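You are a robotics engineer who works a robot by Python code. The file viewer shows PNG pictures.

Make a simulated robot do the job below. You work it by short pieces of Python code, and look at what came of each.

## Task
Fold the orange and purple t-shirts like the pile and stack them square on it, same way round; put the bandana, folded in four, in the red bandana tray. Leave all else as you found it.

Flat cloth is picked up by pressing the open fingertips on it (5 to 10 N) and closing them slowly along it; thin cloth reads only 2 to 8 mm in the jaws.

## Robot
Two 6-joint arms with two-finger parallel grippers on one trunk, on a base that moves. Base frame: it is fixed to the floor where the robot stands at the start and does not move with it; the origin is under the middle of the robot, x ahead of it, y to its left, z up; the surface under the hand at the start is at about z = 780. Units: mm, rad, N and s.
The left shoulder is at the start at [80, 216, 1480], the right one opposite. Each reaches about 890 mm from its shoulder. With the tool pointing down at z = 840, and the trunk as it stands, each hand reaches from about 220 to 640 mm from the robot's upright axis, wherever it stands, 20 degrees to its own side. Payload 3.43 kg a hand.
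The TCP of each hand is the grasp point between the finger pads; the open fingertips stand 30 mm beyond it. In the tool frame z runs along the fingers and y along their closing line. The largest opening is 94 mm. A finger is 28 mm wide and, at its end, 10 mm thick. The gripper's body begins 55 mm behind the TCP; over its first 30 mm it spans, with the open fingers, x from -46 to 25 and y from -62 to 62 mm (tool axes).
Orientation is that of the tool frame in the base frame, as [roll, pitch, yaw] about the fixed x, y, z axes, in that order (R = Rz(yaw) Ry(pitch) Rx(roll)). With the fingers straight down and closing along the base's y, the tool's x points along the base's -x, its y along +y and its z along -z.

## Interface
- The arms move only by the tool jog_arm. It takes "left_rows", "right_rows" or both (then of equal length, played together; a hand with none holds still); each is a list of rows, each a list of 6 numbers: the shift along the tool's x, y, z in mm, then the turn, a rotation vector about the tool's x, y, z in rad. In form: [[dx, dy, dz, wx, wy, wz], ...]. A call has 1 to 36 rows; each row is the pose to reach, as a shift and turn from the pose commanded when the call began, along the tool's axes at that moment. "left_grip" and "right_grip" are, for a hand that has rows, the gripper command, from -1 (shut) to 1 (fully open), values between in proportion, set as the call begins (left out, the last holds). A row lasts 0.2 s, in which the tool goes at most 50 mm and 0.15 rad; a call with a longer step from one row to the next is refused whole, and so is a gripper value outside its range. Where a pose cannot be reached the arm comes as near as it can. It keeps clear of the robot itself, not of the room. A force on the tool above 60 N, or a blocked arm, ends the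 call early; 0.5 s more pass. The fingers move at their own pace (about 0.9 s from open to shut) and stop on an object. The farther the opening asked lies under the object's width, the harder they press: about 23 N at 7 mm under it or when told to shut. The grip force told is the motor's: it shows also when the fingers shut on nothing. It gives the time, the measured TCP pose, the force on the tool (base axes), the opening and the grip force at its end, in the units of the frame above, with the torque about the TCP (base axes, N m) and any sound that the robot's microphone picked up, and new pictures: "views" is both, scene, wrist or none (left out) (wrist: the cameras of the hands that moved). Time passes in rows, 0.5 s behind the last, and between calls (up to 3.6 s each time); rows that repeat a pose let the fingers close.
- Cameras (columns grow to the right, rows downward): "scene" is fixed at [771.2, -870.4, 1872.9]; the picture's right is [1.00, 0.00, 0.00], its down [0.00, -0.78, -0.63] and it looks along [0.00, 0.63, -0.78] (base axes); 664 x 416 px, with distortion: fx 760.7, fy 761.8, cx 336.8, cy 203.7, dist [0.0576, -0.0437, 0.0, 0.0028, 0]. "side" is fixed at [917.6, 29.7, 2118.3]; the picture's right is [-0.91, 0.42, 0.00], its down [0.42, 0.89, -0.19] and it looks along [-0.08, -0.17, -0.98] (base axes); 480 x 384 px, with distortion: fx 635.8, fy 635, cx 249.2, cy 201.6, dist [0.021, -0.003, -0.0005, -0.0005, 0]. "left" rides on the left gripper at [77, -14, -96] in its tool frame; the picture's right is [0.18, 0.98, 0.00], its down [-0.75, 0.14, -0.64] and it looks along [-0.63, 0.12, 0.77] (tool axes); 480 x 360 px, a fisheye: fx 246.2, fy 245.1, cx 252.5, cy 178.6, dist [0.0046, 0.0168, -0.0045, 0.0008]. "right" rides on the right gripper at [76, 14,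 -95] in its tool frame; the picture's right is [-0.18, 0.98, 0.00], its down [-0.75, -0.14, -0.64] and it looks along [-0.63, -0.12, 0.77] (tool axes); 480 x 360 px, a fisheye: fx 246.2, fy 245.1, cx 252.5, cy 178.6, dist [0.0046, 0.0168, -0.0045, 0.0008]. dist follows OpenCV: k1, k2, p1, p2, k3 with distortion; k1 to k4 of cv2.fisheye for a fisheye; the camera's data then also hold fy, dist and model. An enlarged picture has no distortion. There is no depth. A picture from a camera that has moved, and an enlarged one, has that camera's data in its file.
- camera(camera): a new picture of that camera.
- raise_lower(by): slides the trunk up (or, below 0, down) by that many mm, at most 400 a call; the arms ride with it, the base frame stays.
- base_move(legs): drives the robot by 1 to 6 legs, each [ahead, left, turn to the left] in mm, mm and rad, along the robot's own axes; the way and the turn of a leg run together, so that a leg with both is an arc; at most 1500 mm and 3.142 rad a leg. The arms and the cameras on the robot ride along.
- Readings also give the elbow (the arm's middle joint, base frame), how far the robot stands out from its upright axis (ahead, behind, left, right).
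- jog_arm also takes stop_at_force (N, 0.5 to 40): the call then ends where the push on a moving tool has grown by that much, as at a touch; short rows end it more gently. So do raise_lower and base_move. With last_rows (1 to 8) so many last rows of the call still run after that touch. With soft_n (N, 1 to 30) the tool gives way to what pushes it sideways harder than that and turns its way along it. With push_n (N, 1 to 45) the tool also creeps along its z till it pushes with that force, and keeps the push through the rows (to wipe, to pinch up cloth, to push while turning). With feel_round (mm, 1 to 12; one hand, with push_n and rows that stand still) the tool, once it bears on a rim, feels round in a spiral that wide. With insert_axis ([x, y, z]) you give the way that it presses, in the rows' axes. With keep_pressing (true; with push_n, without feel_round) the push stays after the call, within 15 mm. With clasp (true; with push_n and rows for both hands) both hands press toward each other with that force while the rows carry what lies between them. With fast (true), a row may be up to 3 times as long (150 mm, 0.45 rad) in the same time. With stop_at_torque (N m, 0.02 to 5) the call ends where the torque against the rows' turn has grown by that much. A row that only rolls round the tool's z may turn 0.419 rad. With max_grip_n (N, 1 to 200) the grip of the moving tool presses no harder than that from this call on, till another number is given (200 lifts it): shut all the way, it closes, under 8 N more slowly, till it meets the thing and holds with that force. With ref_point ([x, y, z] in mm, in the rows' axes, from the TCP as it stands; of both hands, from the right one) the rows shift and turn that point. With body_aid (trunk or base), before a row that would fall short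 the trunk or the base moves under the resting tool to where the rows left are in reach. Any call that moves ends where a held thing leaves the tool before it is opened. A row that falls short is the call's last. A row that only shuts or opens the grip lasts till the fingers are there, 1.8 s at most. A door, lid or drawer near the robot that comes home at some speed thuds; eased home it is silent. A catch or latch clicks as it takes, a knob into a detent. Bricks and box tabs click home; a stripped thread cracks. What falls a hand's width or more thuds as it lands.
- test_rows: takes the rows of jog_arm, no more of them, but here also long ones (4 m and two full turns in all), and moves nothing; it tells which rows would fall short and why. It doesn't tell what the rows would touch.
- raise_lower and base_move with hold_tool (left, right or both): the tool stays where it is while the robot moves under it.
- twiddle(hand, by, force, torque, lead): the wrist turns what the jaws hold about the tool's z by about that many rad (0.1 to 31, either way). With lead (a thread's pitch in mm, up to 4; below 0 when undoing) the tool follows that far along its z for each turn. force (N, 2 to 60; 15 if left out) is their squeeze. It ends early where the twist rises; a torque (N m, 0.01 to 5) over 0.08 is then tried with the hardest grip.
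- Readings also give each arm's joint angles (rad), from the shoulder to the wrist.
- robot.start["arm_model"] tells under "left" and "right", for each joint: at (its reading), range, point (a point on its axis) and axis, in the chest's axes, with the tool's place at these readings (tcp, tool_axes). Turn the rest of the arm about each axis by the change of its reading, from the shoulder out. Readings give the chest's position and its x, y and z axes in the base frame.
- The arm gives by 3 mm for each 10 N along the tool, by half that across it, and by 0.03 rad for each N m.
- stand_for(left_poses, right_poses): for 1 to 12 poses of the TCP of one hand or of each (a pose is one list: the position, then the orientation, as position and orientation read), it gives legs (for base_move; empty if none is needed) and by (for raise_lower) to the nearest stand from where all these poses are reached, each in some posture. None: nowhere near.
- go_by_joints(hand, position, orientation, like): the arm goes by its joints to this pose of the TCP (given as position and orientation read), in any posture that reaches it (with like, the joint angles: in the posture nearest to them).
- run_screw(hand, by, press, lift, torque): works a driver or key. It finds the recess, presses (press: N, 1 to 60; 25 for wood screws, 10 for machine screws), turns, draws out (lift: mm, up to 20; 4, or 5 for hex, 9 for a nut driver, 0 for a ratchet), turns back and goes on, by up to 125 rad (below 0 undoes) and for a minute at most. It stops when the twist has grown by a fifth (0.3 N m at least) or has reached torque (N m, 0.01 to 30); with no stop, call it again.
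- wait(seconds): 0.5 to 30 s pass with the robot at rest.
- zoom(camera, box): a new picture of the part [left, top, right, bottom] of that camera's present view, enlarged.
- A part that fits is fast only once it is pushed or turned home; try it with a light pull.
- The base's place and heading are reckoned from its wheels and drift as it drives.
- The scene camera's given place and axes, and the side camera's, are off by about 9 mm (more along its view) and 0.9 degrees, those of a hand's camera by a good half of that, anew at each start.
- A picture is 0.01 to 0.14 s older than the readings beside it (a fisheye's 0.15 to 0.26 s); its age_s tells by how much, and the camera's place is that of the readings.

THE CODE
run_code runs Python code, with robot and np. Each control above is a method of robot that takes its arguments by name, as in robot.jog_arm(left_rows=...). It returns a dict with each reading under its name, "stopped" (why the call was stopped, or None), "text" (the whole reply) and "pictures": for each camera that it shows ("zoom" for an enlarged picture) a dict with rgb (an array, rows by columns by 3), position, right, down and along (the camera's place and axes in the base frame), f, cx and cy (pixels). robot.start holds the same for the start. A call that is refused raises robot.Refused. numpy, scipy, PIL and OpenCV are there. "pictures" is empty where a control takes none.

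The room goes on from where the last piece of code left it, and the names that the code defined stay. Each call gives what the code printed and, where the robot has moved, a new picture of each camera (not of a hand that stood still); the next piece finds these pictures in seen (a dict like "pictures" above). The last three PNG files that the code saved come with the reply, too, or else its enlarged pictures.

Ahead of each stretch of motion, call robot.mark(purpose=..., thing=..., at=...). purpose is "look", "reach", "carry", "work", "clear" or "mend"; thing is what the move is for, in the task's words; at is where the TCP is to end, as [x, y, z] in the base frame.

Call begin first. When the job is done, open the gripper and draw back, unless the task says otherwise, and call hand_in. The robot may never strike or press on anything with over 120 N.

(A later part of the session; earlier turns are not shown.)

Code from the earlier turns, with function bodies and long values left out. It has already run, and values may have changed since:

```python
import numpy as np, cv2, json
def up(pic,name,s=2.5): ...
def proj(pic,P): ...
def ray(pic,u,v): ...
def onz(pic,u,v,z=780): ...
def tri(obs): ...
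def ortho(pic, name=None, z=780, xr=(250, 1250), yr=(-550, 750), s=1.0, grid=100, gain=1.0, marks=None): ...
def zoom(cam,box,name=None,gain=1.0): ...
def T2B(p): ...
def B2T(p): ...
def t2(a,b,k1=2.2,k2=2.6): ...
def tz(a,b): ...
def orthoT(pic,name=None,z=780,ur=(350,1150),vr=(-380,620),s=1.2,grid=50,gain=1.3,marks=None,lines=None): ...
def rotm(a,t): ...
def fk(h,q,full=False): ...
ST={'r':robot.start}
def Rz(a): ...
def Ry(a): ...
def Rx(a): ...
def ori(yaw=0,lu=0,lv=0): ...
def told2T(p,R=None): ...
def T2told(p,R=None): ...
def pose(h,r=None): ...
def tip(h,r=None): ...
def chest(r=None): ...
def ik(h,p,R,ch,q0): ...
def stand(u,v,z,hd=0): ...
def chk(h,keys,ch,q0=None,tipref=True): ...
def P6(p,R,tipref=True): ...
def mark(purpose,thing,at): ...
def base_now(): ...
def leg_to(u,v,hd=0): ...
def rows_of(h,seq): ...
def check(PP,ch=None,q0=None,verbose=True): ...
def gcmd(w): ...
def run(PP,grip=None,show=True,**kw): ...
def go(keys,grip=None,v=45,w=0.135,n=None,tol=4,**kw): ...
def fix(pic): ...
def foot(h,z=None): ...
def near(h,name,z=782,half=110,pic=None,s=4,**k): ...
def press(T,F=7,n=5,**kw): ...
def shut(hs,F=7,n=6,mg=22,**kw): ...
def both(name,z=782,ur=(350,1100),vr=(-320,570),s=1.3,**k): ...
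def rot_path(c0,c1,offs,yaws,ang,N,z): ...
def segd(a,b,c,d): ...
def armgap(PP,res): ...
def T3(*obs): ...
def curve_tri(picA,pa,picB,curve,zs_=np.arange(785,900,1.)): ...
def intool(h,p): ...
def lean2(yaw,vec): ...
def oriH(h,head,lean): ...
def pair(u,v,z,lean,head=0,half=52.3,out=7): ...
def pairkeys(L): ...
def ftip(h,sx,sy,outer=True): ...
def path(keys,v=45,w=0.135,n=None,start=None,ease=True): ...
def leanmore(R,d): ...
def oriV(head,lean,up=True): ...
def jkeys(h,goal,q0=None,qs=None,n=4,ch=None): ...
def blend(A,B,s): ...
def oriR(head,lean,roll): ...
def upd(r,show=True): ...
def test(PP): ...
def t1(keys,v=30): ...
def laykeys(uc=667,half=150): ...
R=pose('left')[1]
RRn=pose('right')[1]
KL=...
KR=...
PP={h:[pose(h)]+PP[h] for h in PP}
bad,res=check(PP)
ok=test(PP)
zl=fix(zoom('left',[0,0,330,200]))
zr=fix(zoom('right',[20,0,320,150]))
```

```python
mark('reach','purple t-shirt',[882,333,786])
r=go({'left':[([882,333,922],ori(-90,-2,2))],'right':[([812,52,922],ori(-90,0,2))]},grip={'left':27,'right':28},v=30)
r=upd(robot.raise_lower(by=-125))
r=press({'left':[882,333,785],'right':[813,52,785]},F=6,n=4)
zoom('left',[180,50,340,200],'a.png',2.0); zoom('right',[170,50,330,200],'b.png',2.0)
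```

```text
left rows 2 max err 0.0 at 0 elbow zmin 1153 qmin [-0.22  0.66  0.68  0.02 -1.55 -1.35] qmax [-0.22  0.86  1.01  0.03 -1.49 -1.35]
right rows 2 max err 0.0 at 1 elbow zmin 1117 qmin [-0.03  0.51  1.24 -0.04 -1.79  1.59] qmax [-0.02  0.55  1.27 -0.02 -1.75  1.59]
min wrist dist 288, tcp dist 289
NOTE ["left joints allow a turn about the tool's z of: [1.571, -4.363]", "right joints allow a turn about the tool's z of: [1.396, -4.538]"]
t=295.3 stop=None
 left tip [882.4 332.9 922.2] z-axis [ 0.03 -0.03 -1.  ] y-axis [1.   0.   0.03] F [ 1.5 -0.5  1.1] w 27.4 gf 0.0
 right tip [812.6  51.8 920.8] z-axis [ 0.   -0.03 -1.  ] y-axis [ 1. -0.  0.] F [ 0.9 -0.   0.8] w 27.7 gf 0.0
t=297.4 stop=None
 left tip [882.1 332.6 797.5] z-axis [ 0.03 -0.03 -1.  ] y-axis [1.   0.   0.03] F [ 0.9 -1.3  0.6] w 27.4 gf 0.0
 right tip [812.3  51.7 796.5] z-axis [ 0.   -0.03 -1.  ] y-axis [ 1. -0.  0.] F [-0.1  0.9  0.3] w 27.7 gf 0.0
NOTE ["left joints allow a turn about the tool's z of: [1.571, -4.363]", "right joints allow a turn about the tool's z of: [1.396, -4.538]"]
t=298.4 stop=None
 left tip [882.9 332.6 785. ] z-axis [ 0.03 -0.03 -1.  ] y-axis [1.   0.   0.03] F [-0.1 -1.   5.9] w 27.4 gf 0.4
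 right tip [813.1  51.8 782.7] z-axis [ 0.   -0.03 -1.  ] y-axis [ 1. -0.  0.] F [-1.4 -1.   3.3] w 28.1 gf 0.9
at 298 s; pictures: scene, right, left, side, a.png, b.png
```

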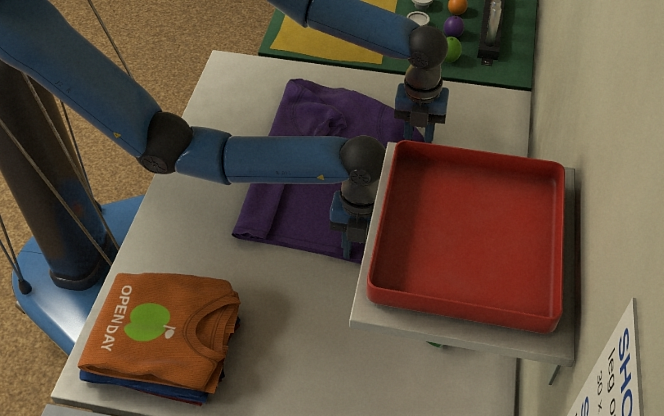

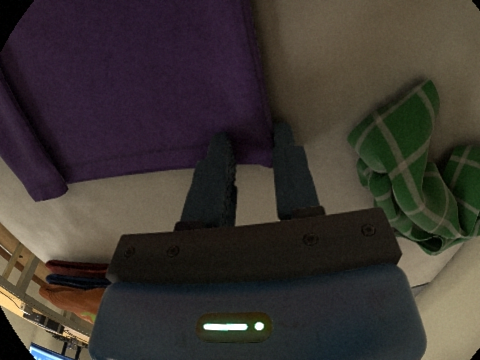

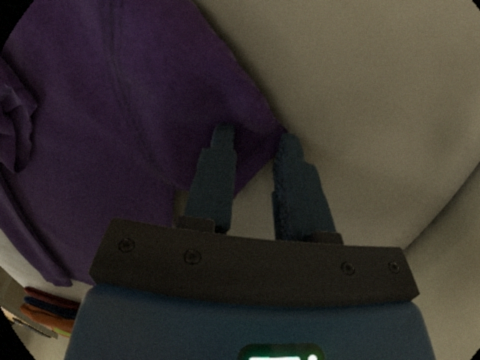

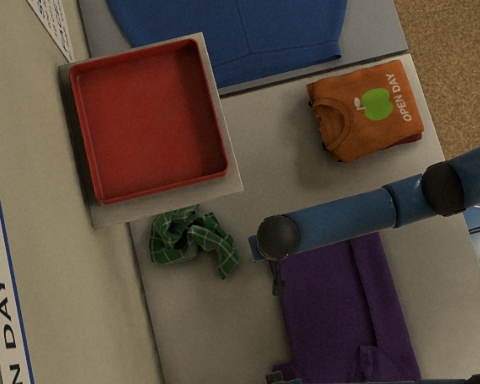

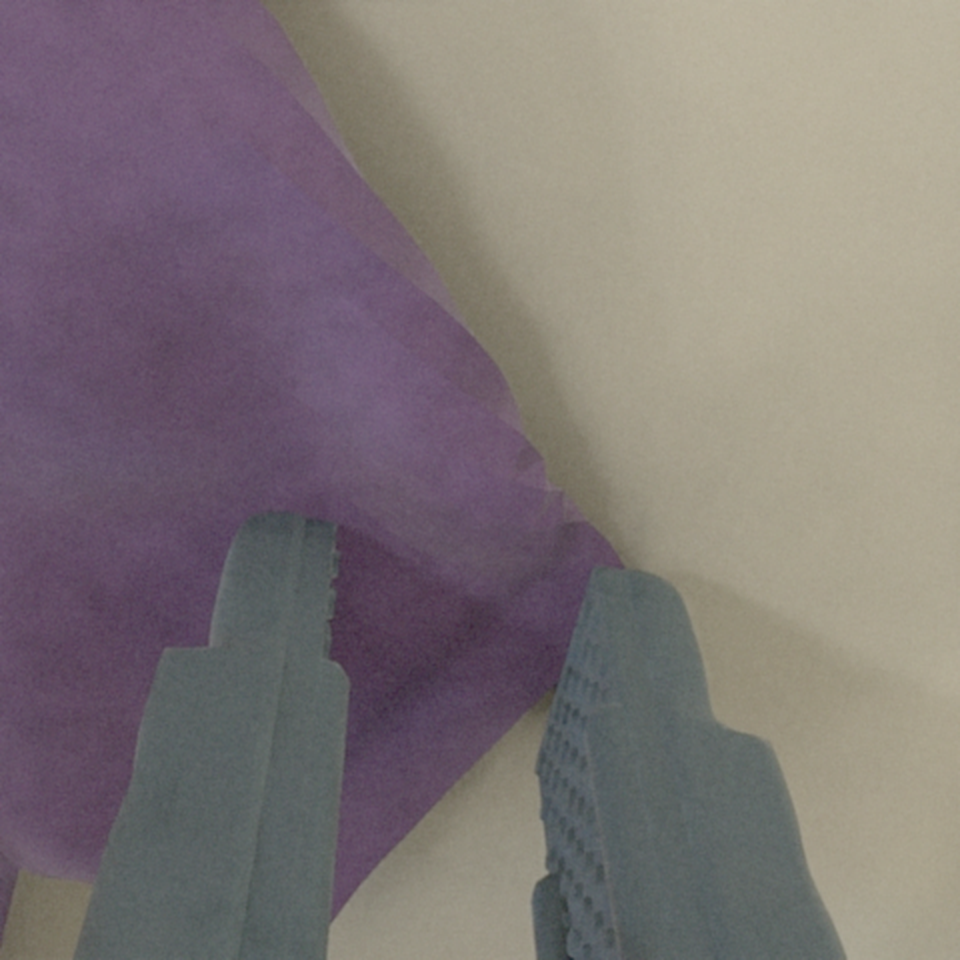

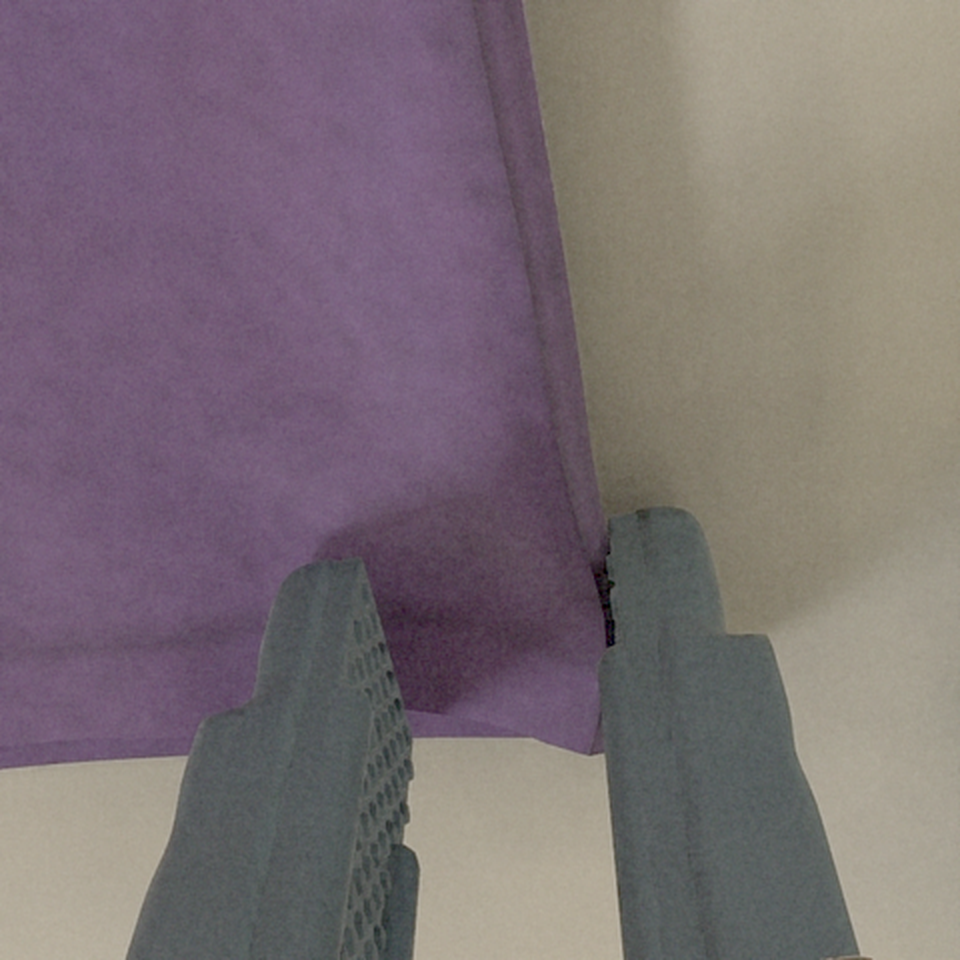

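```python
r=shut(['left','right'],F=6,n=6)
for c in['scene','side','left','right']: seen[c]=robot.camera(camera=c)['pictures'][c]
both('c.png',ur=(500,960),vr=(-20,540),s=2.0,z=786)
zoom('left',[180,50,340,200],'a.png',2.0); zoom('right',[170,50,330,200],'b.png',2.0)
```

```text
NOTE ["left joints allow a turn about the tool's z of: [1.571, -4.363]", "right joints allow a turn about the tool's z of: [1.396, -4.538]"]
t=301.2 stop=None
 left tip [882.3 332.8 785. ] z-axis [ 0.04 -0.03 -1.  ] y-axis [1.   0.   0.04] F [-0.5 -2.2  5.6] w 2.2 gf 15.7
 right tip [812.6  52.2 782.5] z-axis [-0.   -0.03 -1.  ] y-axis [ 1. -0. -0.] F [-1.3 -0.3  5.9] w 3.2 gf 14.6
at 302 s; pictures: scene, right, left, side, c.png, a.png, b.png
```

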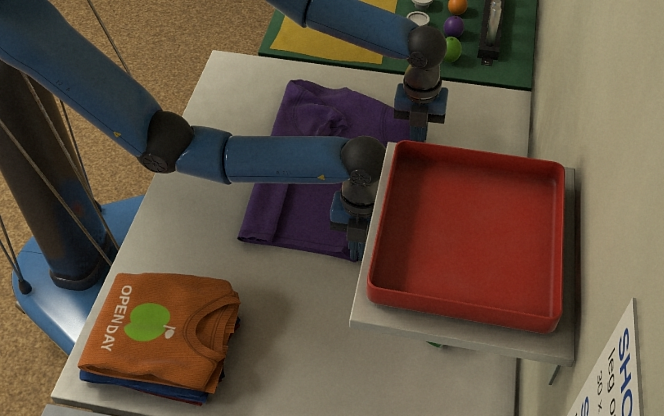

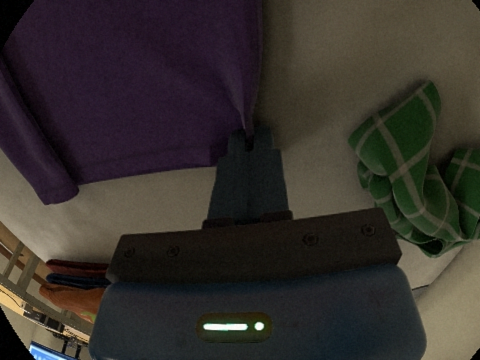

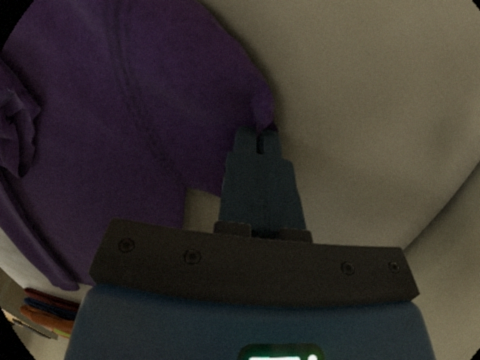

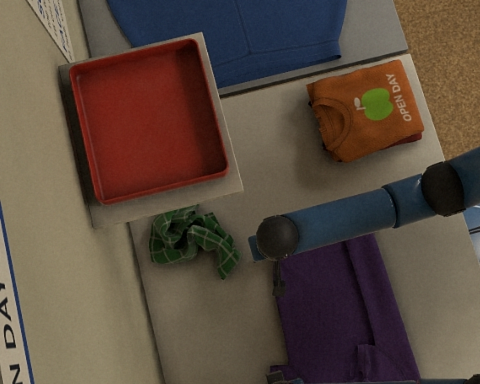

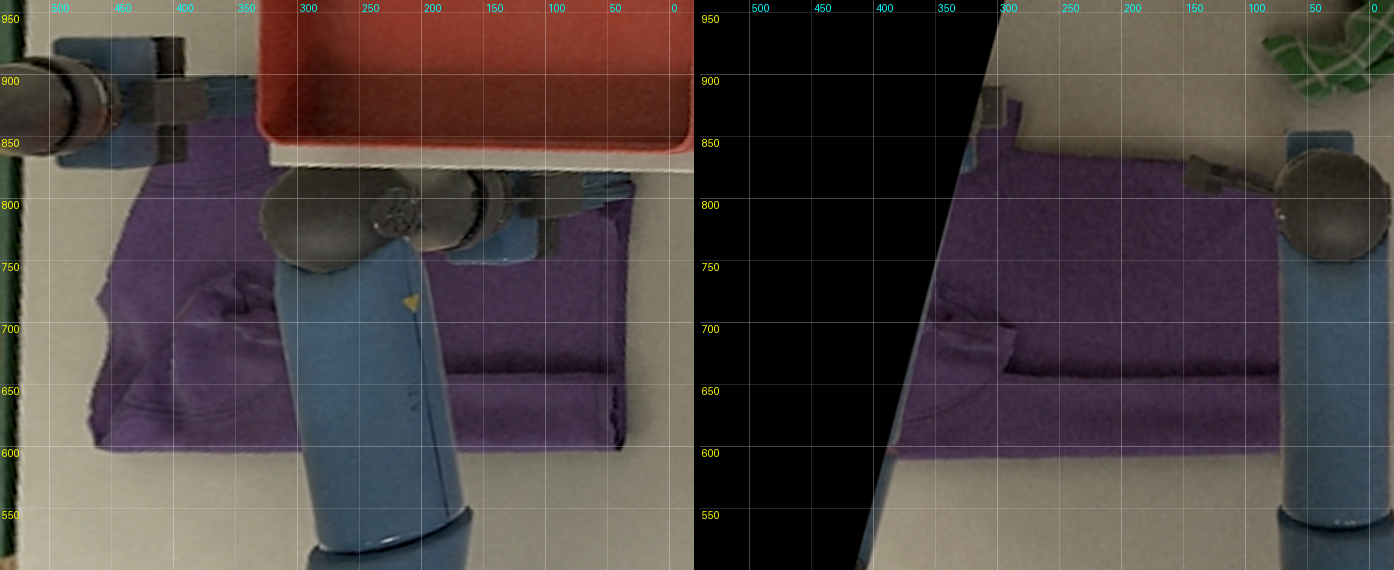

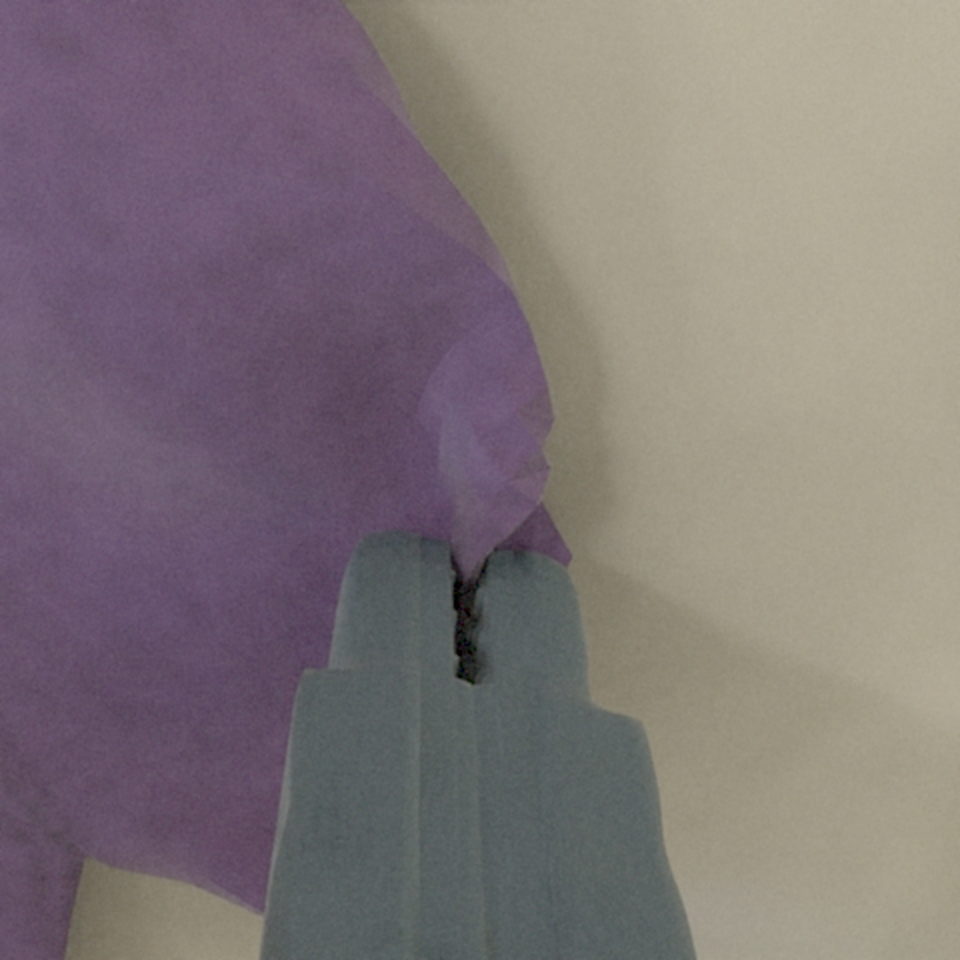

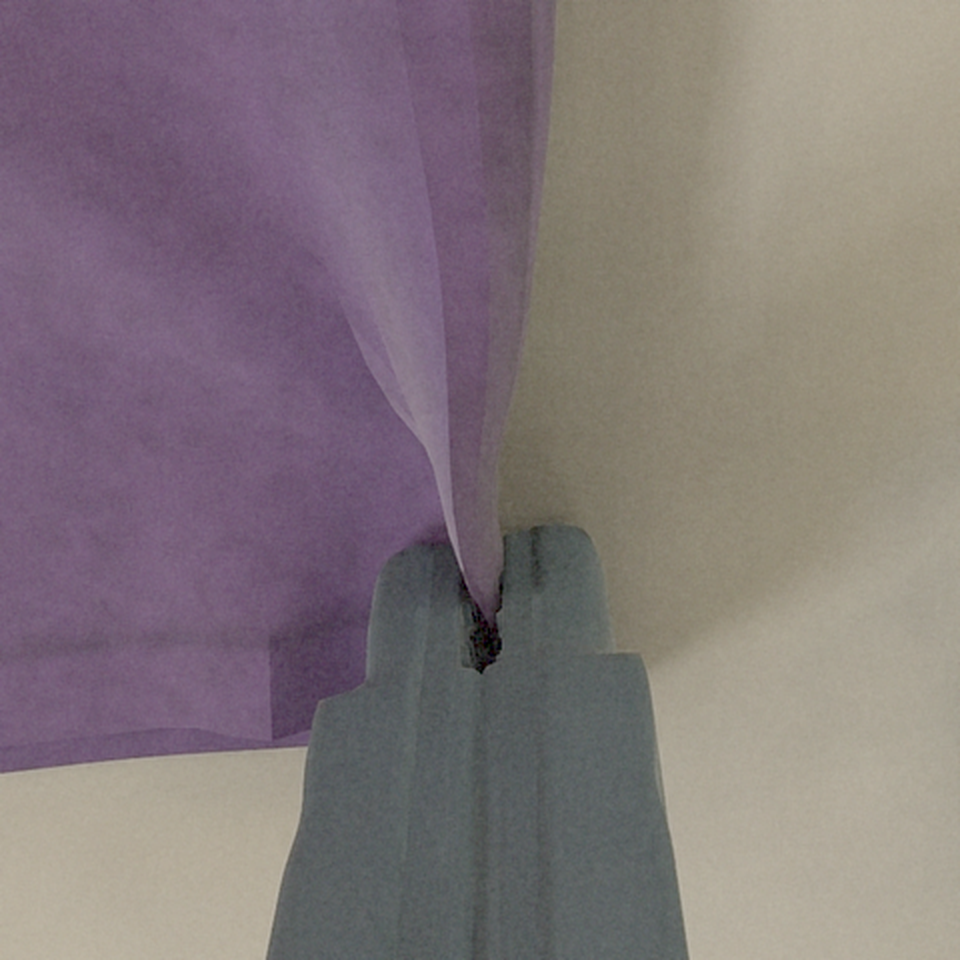

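```python
KL=[([866,333,828],ori(-90,-8,2)),([822,333,862],ori(-90,-18,2)),([765,333,868],ori(-90,-29,2)),([700,333,845],ori(-90,-40,2)),([661,333,804],ori(-90,-48,2))]
KR=[([808,53,801],ori(-90,-7,2)),([794,54,816],ori(-90,-18,2)),([773,56,821],ori(-90,-30,2)),([750,58,814],ori(-90,-42,2)),([735,59,799],ori(-90,-50,2))]
PP=path({'left':KL,'right':KR},v=28,w=0.13); bad,res=check(PP); ok=test(PP)
if ok and bad<3:
    mark('work','purple t-shirt',KL[-1][0])
    r=run(PP,grip={'left':0,'right':0},max_grip_n=200)
    for c in['scene','side','left','right']: seen[c]=robot.camera(camera=c)['pictures'][c]
    both('a.png',ur=(500,900),vr=(-20,540),s=2.0,z=786); zoom('scene',[220,60,440,270],'b.png',1.7)
```

```text
left rows 12 max err 0.0 at 11 elbow zmin 927 qmin [-0.57 -0.28  0.78 -0.45 -1.71 -1.34] qmax [-0.22  0.81  2.1   0.02 -1.06 -0.93]
right rows 12 max err 0.0 at 2 elbow zmin 927 qmin [-0.08 -0.2   1.25 -0.11 -1.74  1.59] qmax [-0.03  0.52  1.97 -0.04 -0.89  1.67]
min wrist dist 281, tcp dist 281
TEST: every row is in reach
NOTE ["left joints allow a turn about the tool's z of: [2.094, -3.84]", "right joints allow a turn about the tool's z of: [1.222, -4.538]"]
t=304.5 stop=None
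 left tip [661.1 332.9 801.5] z-axis [ 0.74 -0.03 -0.67] y-axis [0.67 0.01 0.74] F [-0.4 -3.3  1.3] w 2.2 gf 15.8
 right tip [735.   58.8 795.9] z-axis [ 0.77 -0.03 -0.64] y-axis [0.64 0.02 0.77] F [0.2 0.8 3.3] w 3.2 gf 14.0
at 305 s; pictures: scene, right, left, side, a.png, b.png
```

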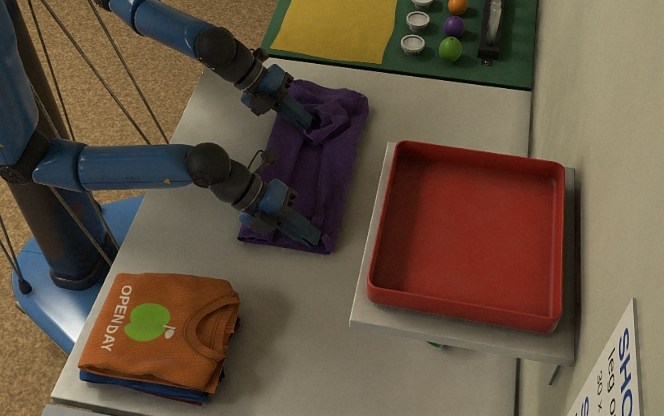

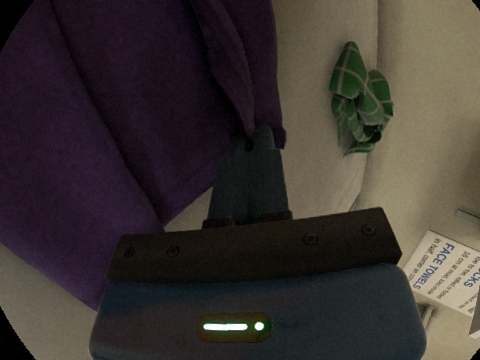

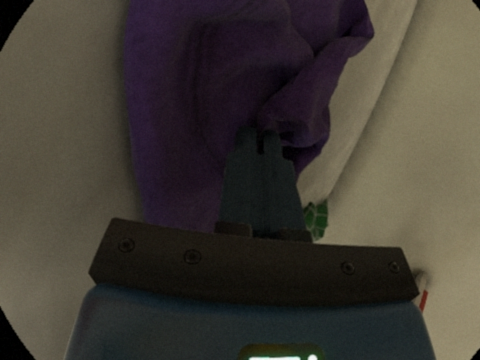

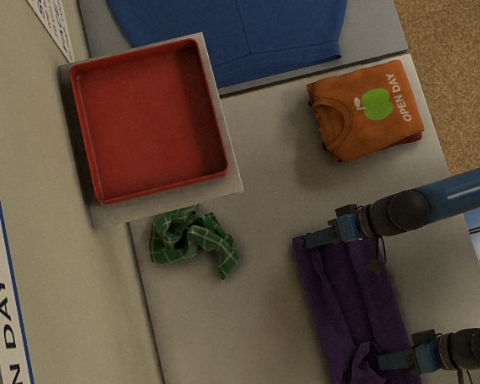

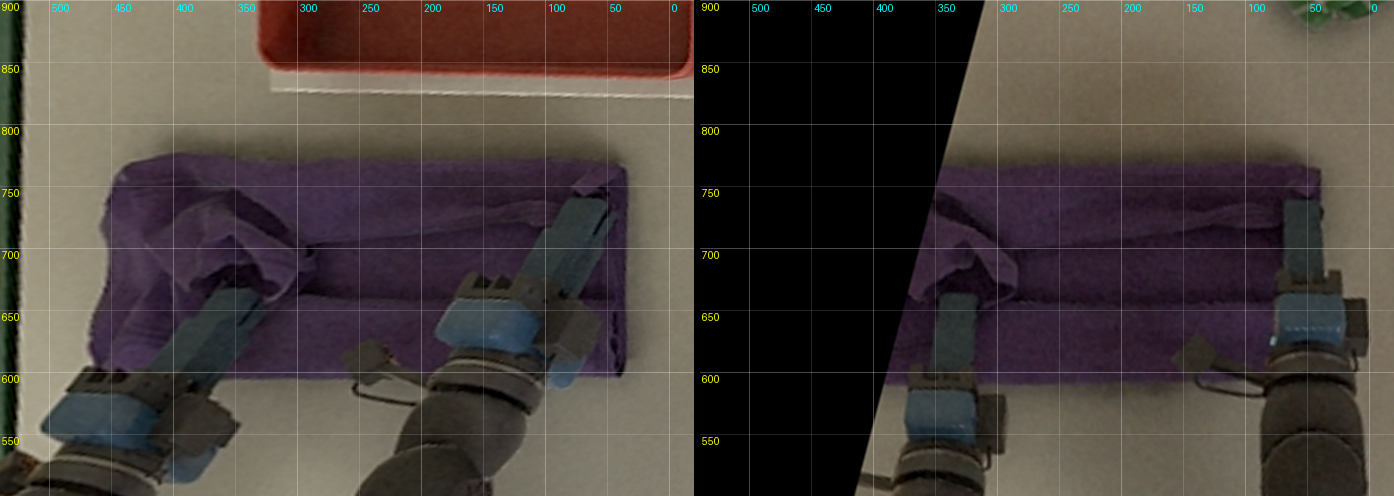

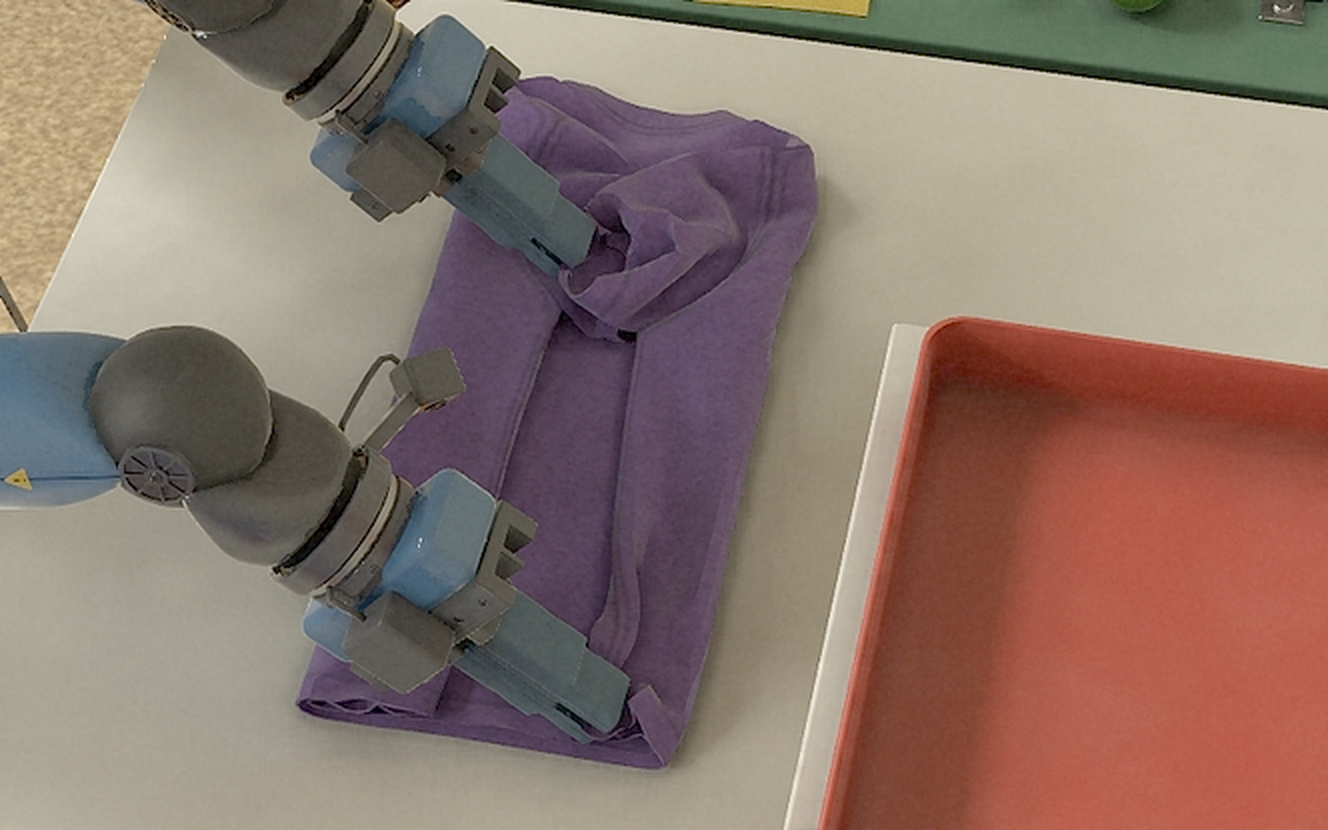

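```python
KL=[([654,333,805],ori(-90,-46,2)),([645,333,808],ori(-90,-36,2)),([618,333,807],ori(-90,-22,2)),([600,345,850],ori(-90,-16,2))]
KR=[([734,59,800],ori(-90,-48,2)),([724,59,799],ori(-90,-36,2)),([695,59,795],ori(-90,-20,2)),([680,70,845],ori(-90,-14,2))]
PP=path({'left':KL,'right':KR},v=[8,12,18,30],w=0.12); bad,res=check(PP); ok=test(PP)
if ok and bad<3:
    mark('clear','purple t-shirt',KL[-1][0])
    r=run(PP,grip={'left':22,'right':22})
    for c in['scene','side','left','right']: seen[c]=robot.camera(camera=c)['pictures'][c]
    both('a.png',ur=(500,900),vr=(-20,540),s=2.0,z=786); zoom('scene',[220,60,440,270],'b.png',1.7); zoom('left',[160,0,470,230],'c.png',2.0)
```

```text
left rows 8 max err 0.0 at 5 elbow zmin 927 qmin [-0.57 -0.29  2.07 -0.43 -1.9  -1.17] qmax [-0.44 -0.09  2.26 -0.09 -1.08 -0.93]
right rows 8 max err 0.0 at 5 elbow zmin 927 qmin [-0.1  -0.2   1.96 -0.11 -1.9   1.62] qmax [-0.07  0.08  2.07 -0.05 -0.9   1.67]
min wrist dist 284, tcp dist 285
TEST: every row is in reach
NOTE ["left joints allow a turn about the tool's z of: [1.745, -4.014]", "right joints allow a turn about the tool's z of: [1.222, -4.538]"]
t=306.8 stop=None
 left tip [600.2 344.9 850.4] z-axis [ 0.28 -0.04 -0.96] y-axis [0.96 0.   0.28] F [ 0.8 -0.8  0.5] w 22.3 gf 0.0
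 right tip [680.7  70.1 844.5] z-axis [ 0.24 -0.04 -0.97] y-axis [0.97 0.   0.24] F [ 0.6  0.4 -0.1] w 22.3 gf 0.1
at 307 s; pictures: scene, right, left, side, a.png, b.png, c.png
```

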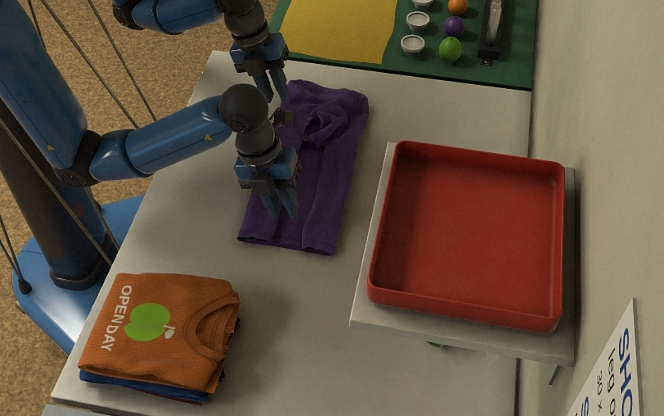

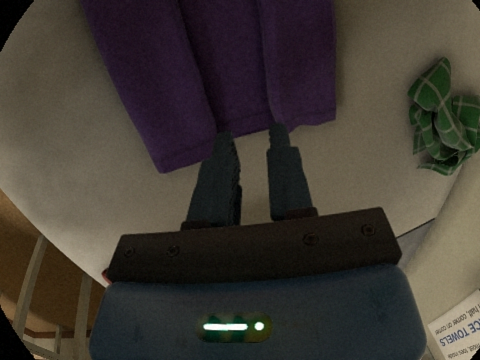

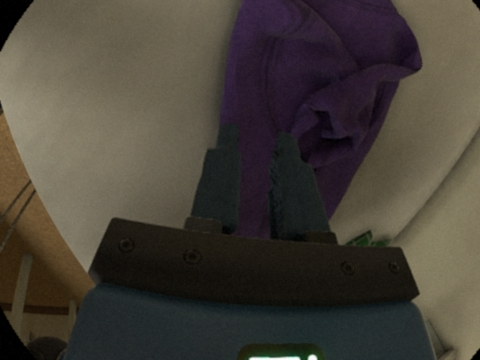

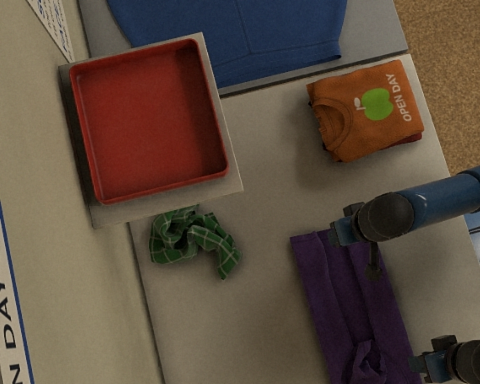

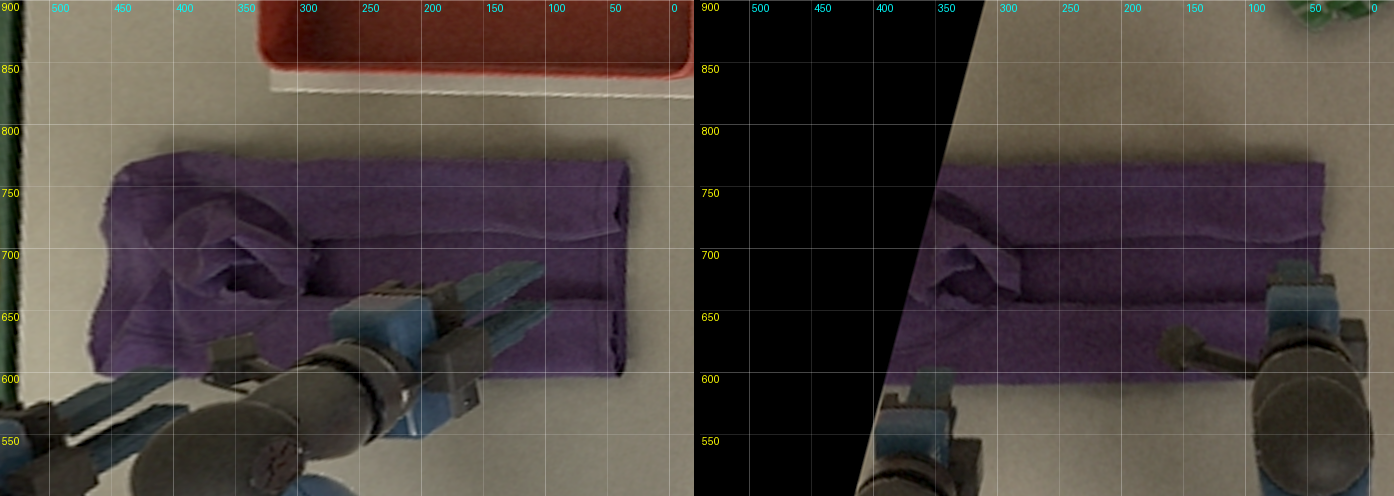

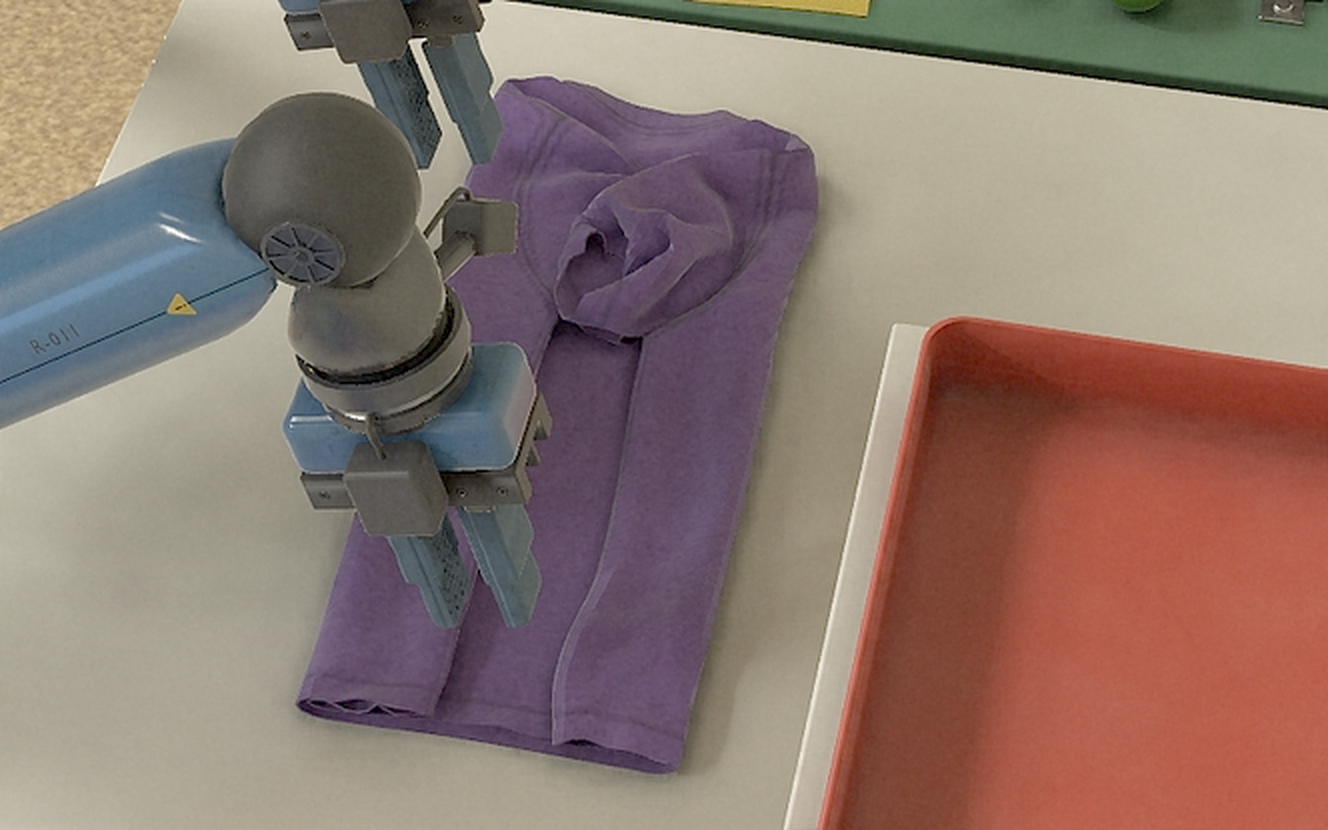

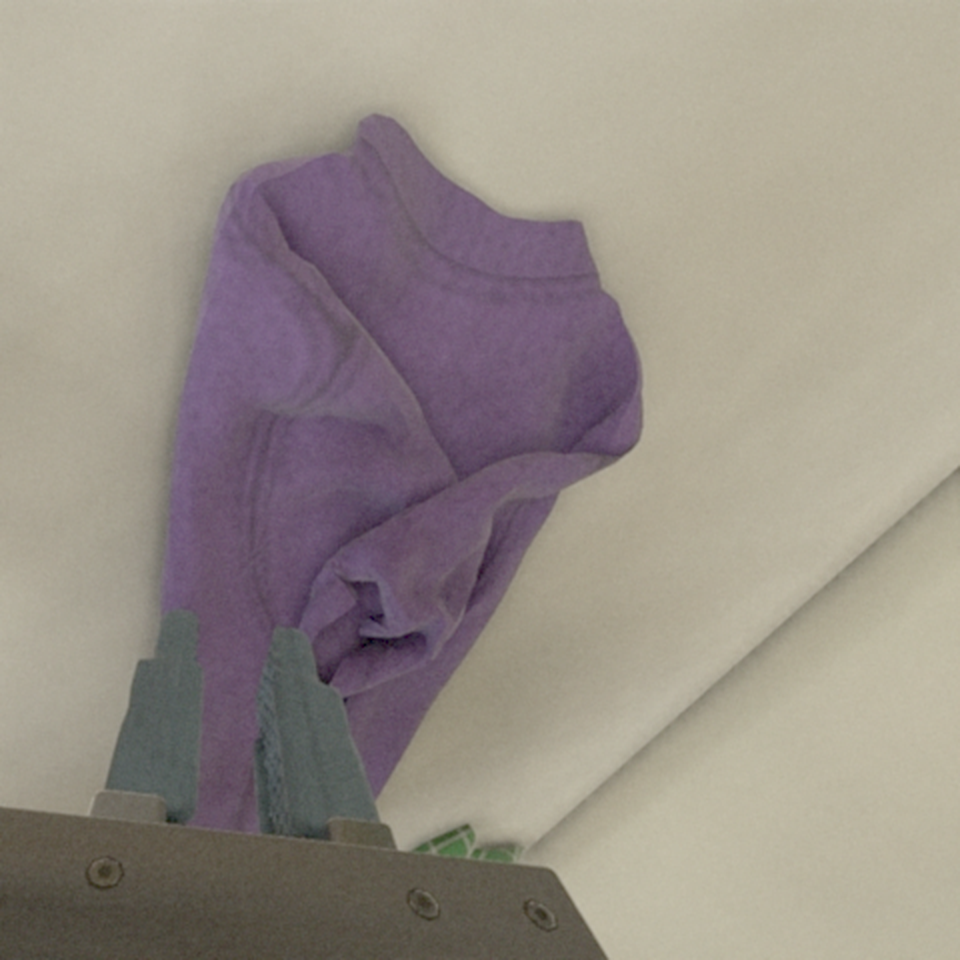

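```python
sa=zoom('scene',[290,80,375,155],'a.png',1.9); la=fix(zoom('left',[280,55,400,175],'b.png',2.1)); da=zoom('side',[325,325,415,384],'c.png',2.1)
```

```text
at 307 s; pictures: a.png, b.png, c.png
```

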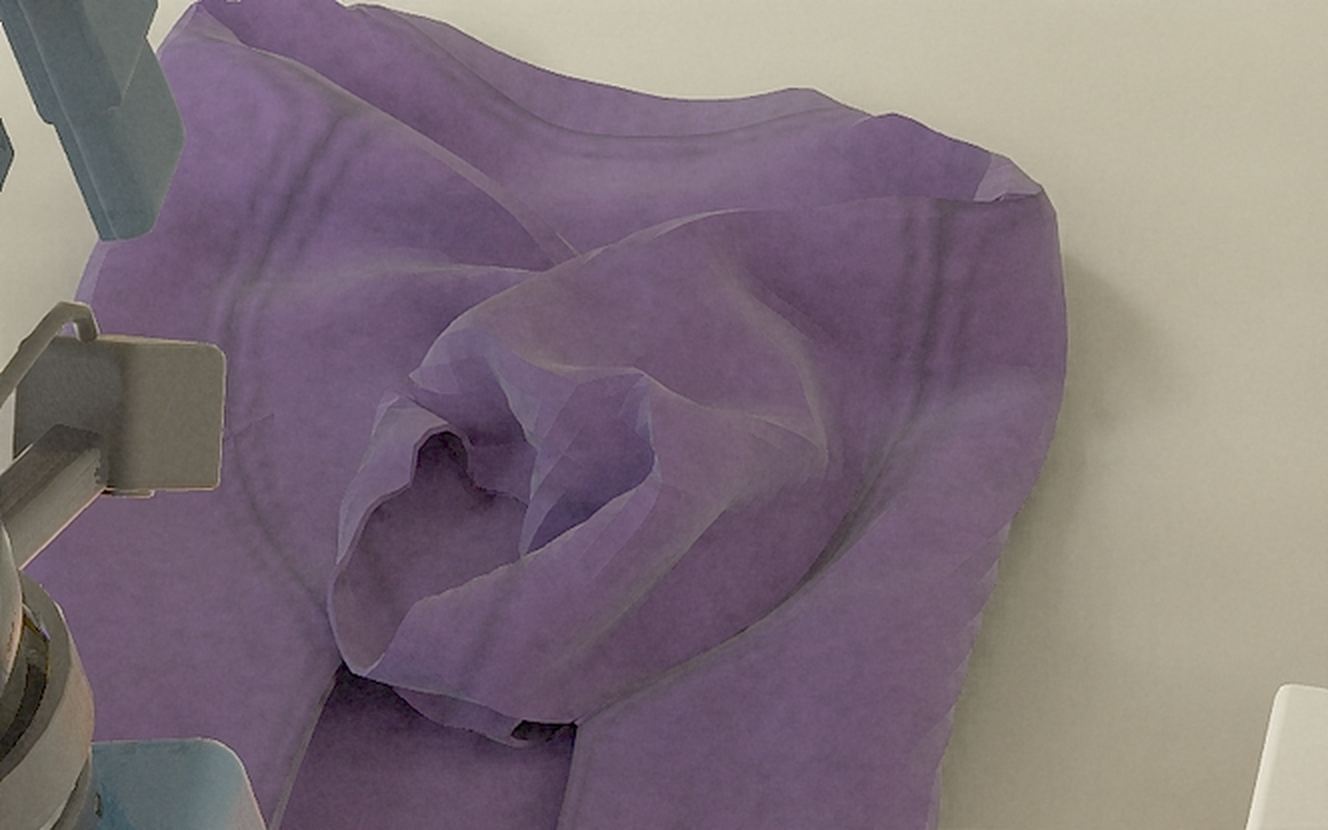

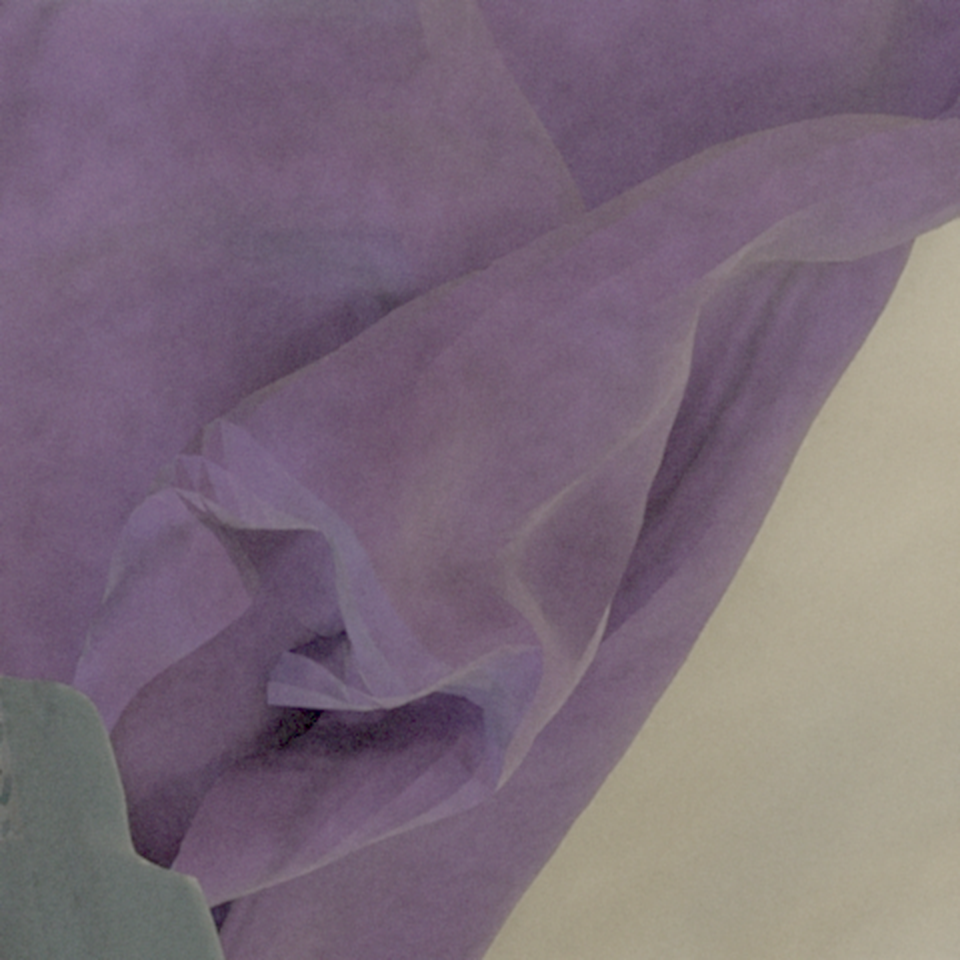

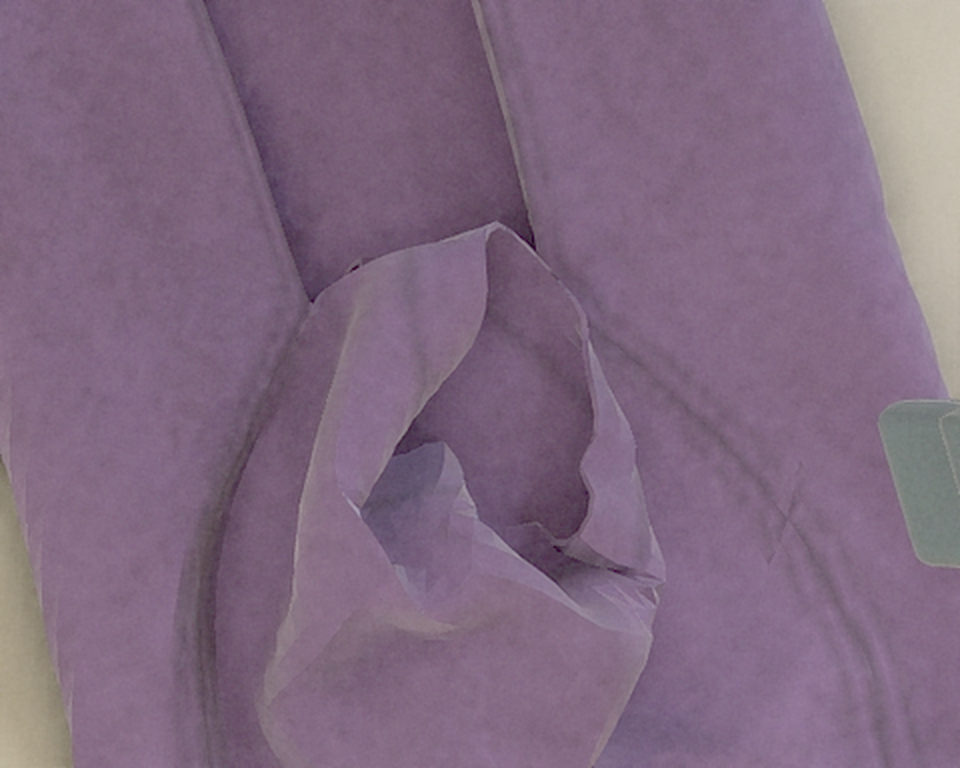

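```python
b=base_now()
for z in(1291,1380):
    ch=stand(b[0],b[1],z,b[2]); print(z)
    PP=rot_path((679,250),(576,310),{'left':(0,85),'right':(0,-130)},{'left':-90,'right':-90},90,14,{'left':789,'right':787})
    bad,res=check(PP,ch); print(bad,armgap(PP,res), res['left'][2][-1].round(),res['right'][2][-1].round())
    chk('left',[([775,378,784],ori(-90,5,2))],ch); chk('right',[([775,242,784],ori(90,5,-2))],ch,q0=[0,0,0,1.5,0,-1.5,-1.5])
```

```text
1291
left rows 14 max err 0.0 at 7 elbow zmin 927 qmin [-0.65 -0.19  1.74  0.   -2.   -1.17] qmax [-0.33  0.2   2.18  0.   -1.94  0.66]
right rows 14 max err 0.0 at 0 elbow zmin 943 qmin [-0.56  0.2   1.37  0.   -1.94  0.55] qmax [-0.19  0.45  1.74  0.   -1.82  1.7 ]
min wrist dist 215, tcp dist 215
0.00015698300719453687 [215. 215. 214. 211. 206. 199. 191. 182. 171. 159. 147. 133. 119. 112.] [250. 497. 928.] [435. 145. 981.]
left [778. 379. 814.] err 0.0 [-0.16  0.51  1.26  0.05 -1.85 -1.39] elb [482. 441. 992.] wr [ 796.  386. 1018.]
right [778. 241. 814.] err 0.0 [-0.35  0.6   1.1   0.06 -1.77 -1.21] elb [ 495.  125. 1013.] wr [ 795.  234. 1018.]
1380
left rows 14 max err 0.0 at 12 elbow zmin 1016 qmin [-0.65 -0.23  1.5   0.   -1.71 -1.17] qmax [-0.33  0.17  1.94  0.   -1.67  0.66]
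right rows 14 max err 0.0 at 12 elbow zmin 1029 qmin [-0.56  0.17  1.09  0.   -1.66  0.55] qmax [-0.19  0.45  1.5   0.   -1.54  1.7 ]
min wrist dist 215, tcp dist 215
2.1212700187255665e-06 [215. 215. 214. 211. 206. 199. 191. 182. 171. 160. 148. 135. 122. 115.] [ 239.  506. 1019.] [ 436.  145. 1070.]
left [778. 379. 814.] err 0.0 [-0.16  0.53  0.95  0.05 -1.55 -1.4 ] elb [ 488.  440. 1085.] wr [ 796.  386. 1018.]
right [778. 241. 814.] err 0.0 [-0.35  0.66  0.72  0.06 -1.45 -1.23] elb [ 509.  131. 1116.] wr [ 795.  234. 1018.]
at 307 s; pictures: none, as the robot has not moved
```

```python
mark('work','purple t-shirt',[677,338,790])
r=upd(robot.raise_lower(by=60))
KL=[([700,338,862],ori(-90,-2,1)),([722,338,820],ori(-90,3,0)),([718,338,790],ori(-90,3.5,0))]
KR=[([679,112,858],ori(-90,-4,0)),([679,125,818],ori(-90,0,0)),([679,125,789],ori(-90,0,0))]
r=go({'left':KL,'right':KR},grip={'left':12,'right':82},v=[42,32,16])
R=pose('left')[1]
r=run({'left':[(np.array([u,338,791.])-30*R[:,2],R) for u in(710,700,690,682)]},grip={'left':84})
zoom('scene',[270,70,385,165],'a.png',1.9); zoom('left',[130,0,400,220],'b.png',2.1)
```

```text
t=308.1 stop=None
 left tip [599.8 344.9 909.7] z-axis [ 0.28 -0.04 -0.96] y-axis [0.96 0.   0.28] F [ 1.2 -2.  -0.5] w 22.3 gf 0.0
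 right tip [680.2  69.8 903.8] z-axis [ 0.24 -0.04 -0.97] y-axis [0.97 0.   0.24] F [1.2 0.2 1.6] w 22.3 gf 0.2
left rows 8 max err 0.0 at 5 elbow zmin 988 qmin [-0.41 -0.02  1.34 -0.07 -1.95 -1.27] qmax [-0.29  0.36  2.17  0.02 -1.75 -1.19]
right rows 8 max err 0.0 at 1 elbow zmin 993 qmin [-0.2   0.09  1.6  -0.06 -1.93  1.66] qmax [-0.11  0.17  2.03  0.   -1.76  1.76]
min wrist dist 220, tcp dist 217
NOTE ["left joints allow a turn about the tool's z of: [1.745, -4.189]", "right joints allow a turn about the tool's z of: [1.222, -4.712]"]
t=310.2 stop=None
 left tip [718.3 338.  790.3] z-axis [-0.06 -0.   -1.  ] y-axis [ 1.    0.   -0.06] F [2.8 0.1 1.5] w 12.2 gf 0.0
 right tip [678.9 125.5 790.3] z-axis [ 0.  0. -1.] y-axis [ 1. -0.  0.] F [ 0.8 -1.1  1.9] w 82.1 gf 0.2
NOTE ["left joints allow a turn about the tool's z of: [1.745, -4.189]"]
t=311.4 stop=None
 left tip [681.6 338.  790.9] z-axis [-0.06  0.   -1.  ] y-axis [ 1.    0.   -0.06] F [0.6 0.1 1.2] w 83.9 gf 0.1
 right tip [679.  125.5 790.1] z-axis [ 0.  0. -1.] y-axis [ 1. -0.  0.] F [ 0.7 -1.7  1.1] w 82.1 gf 0.1
at 311 s; pictures: scene, right, left, side, a.png, b.png
```

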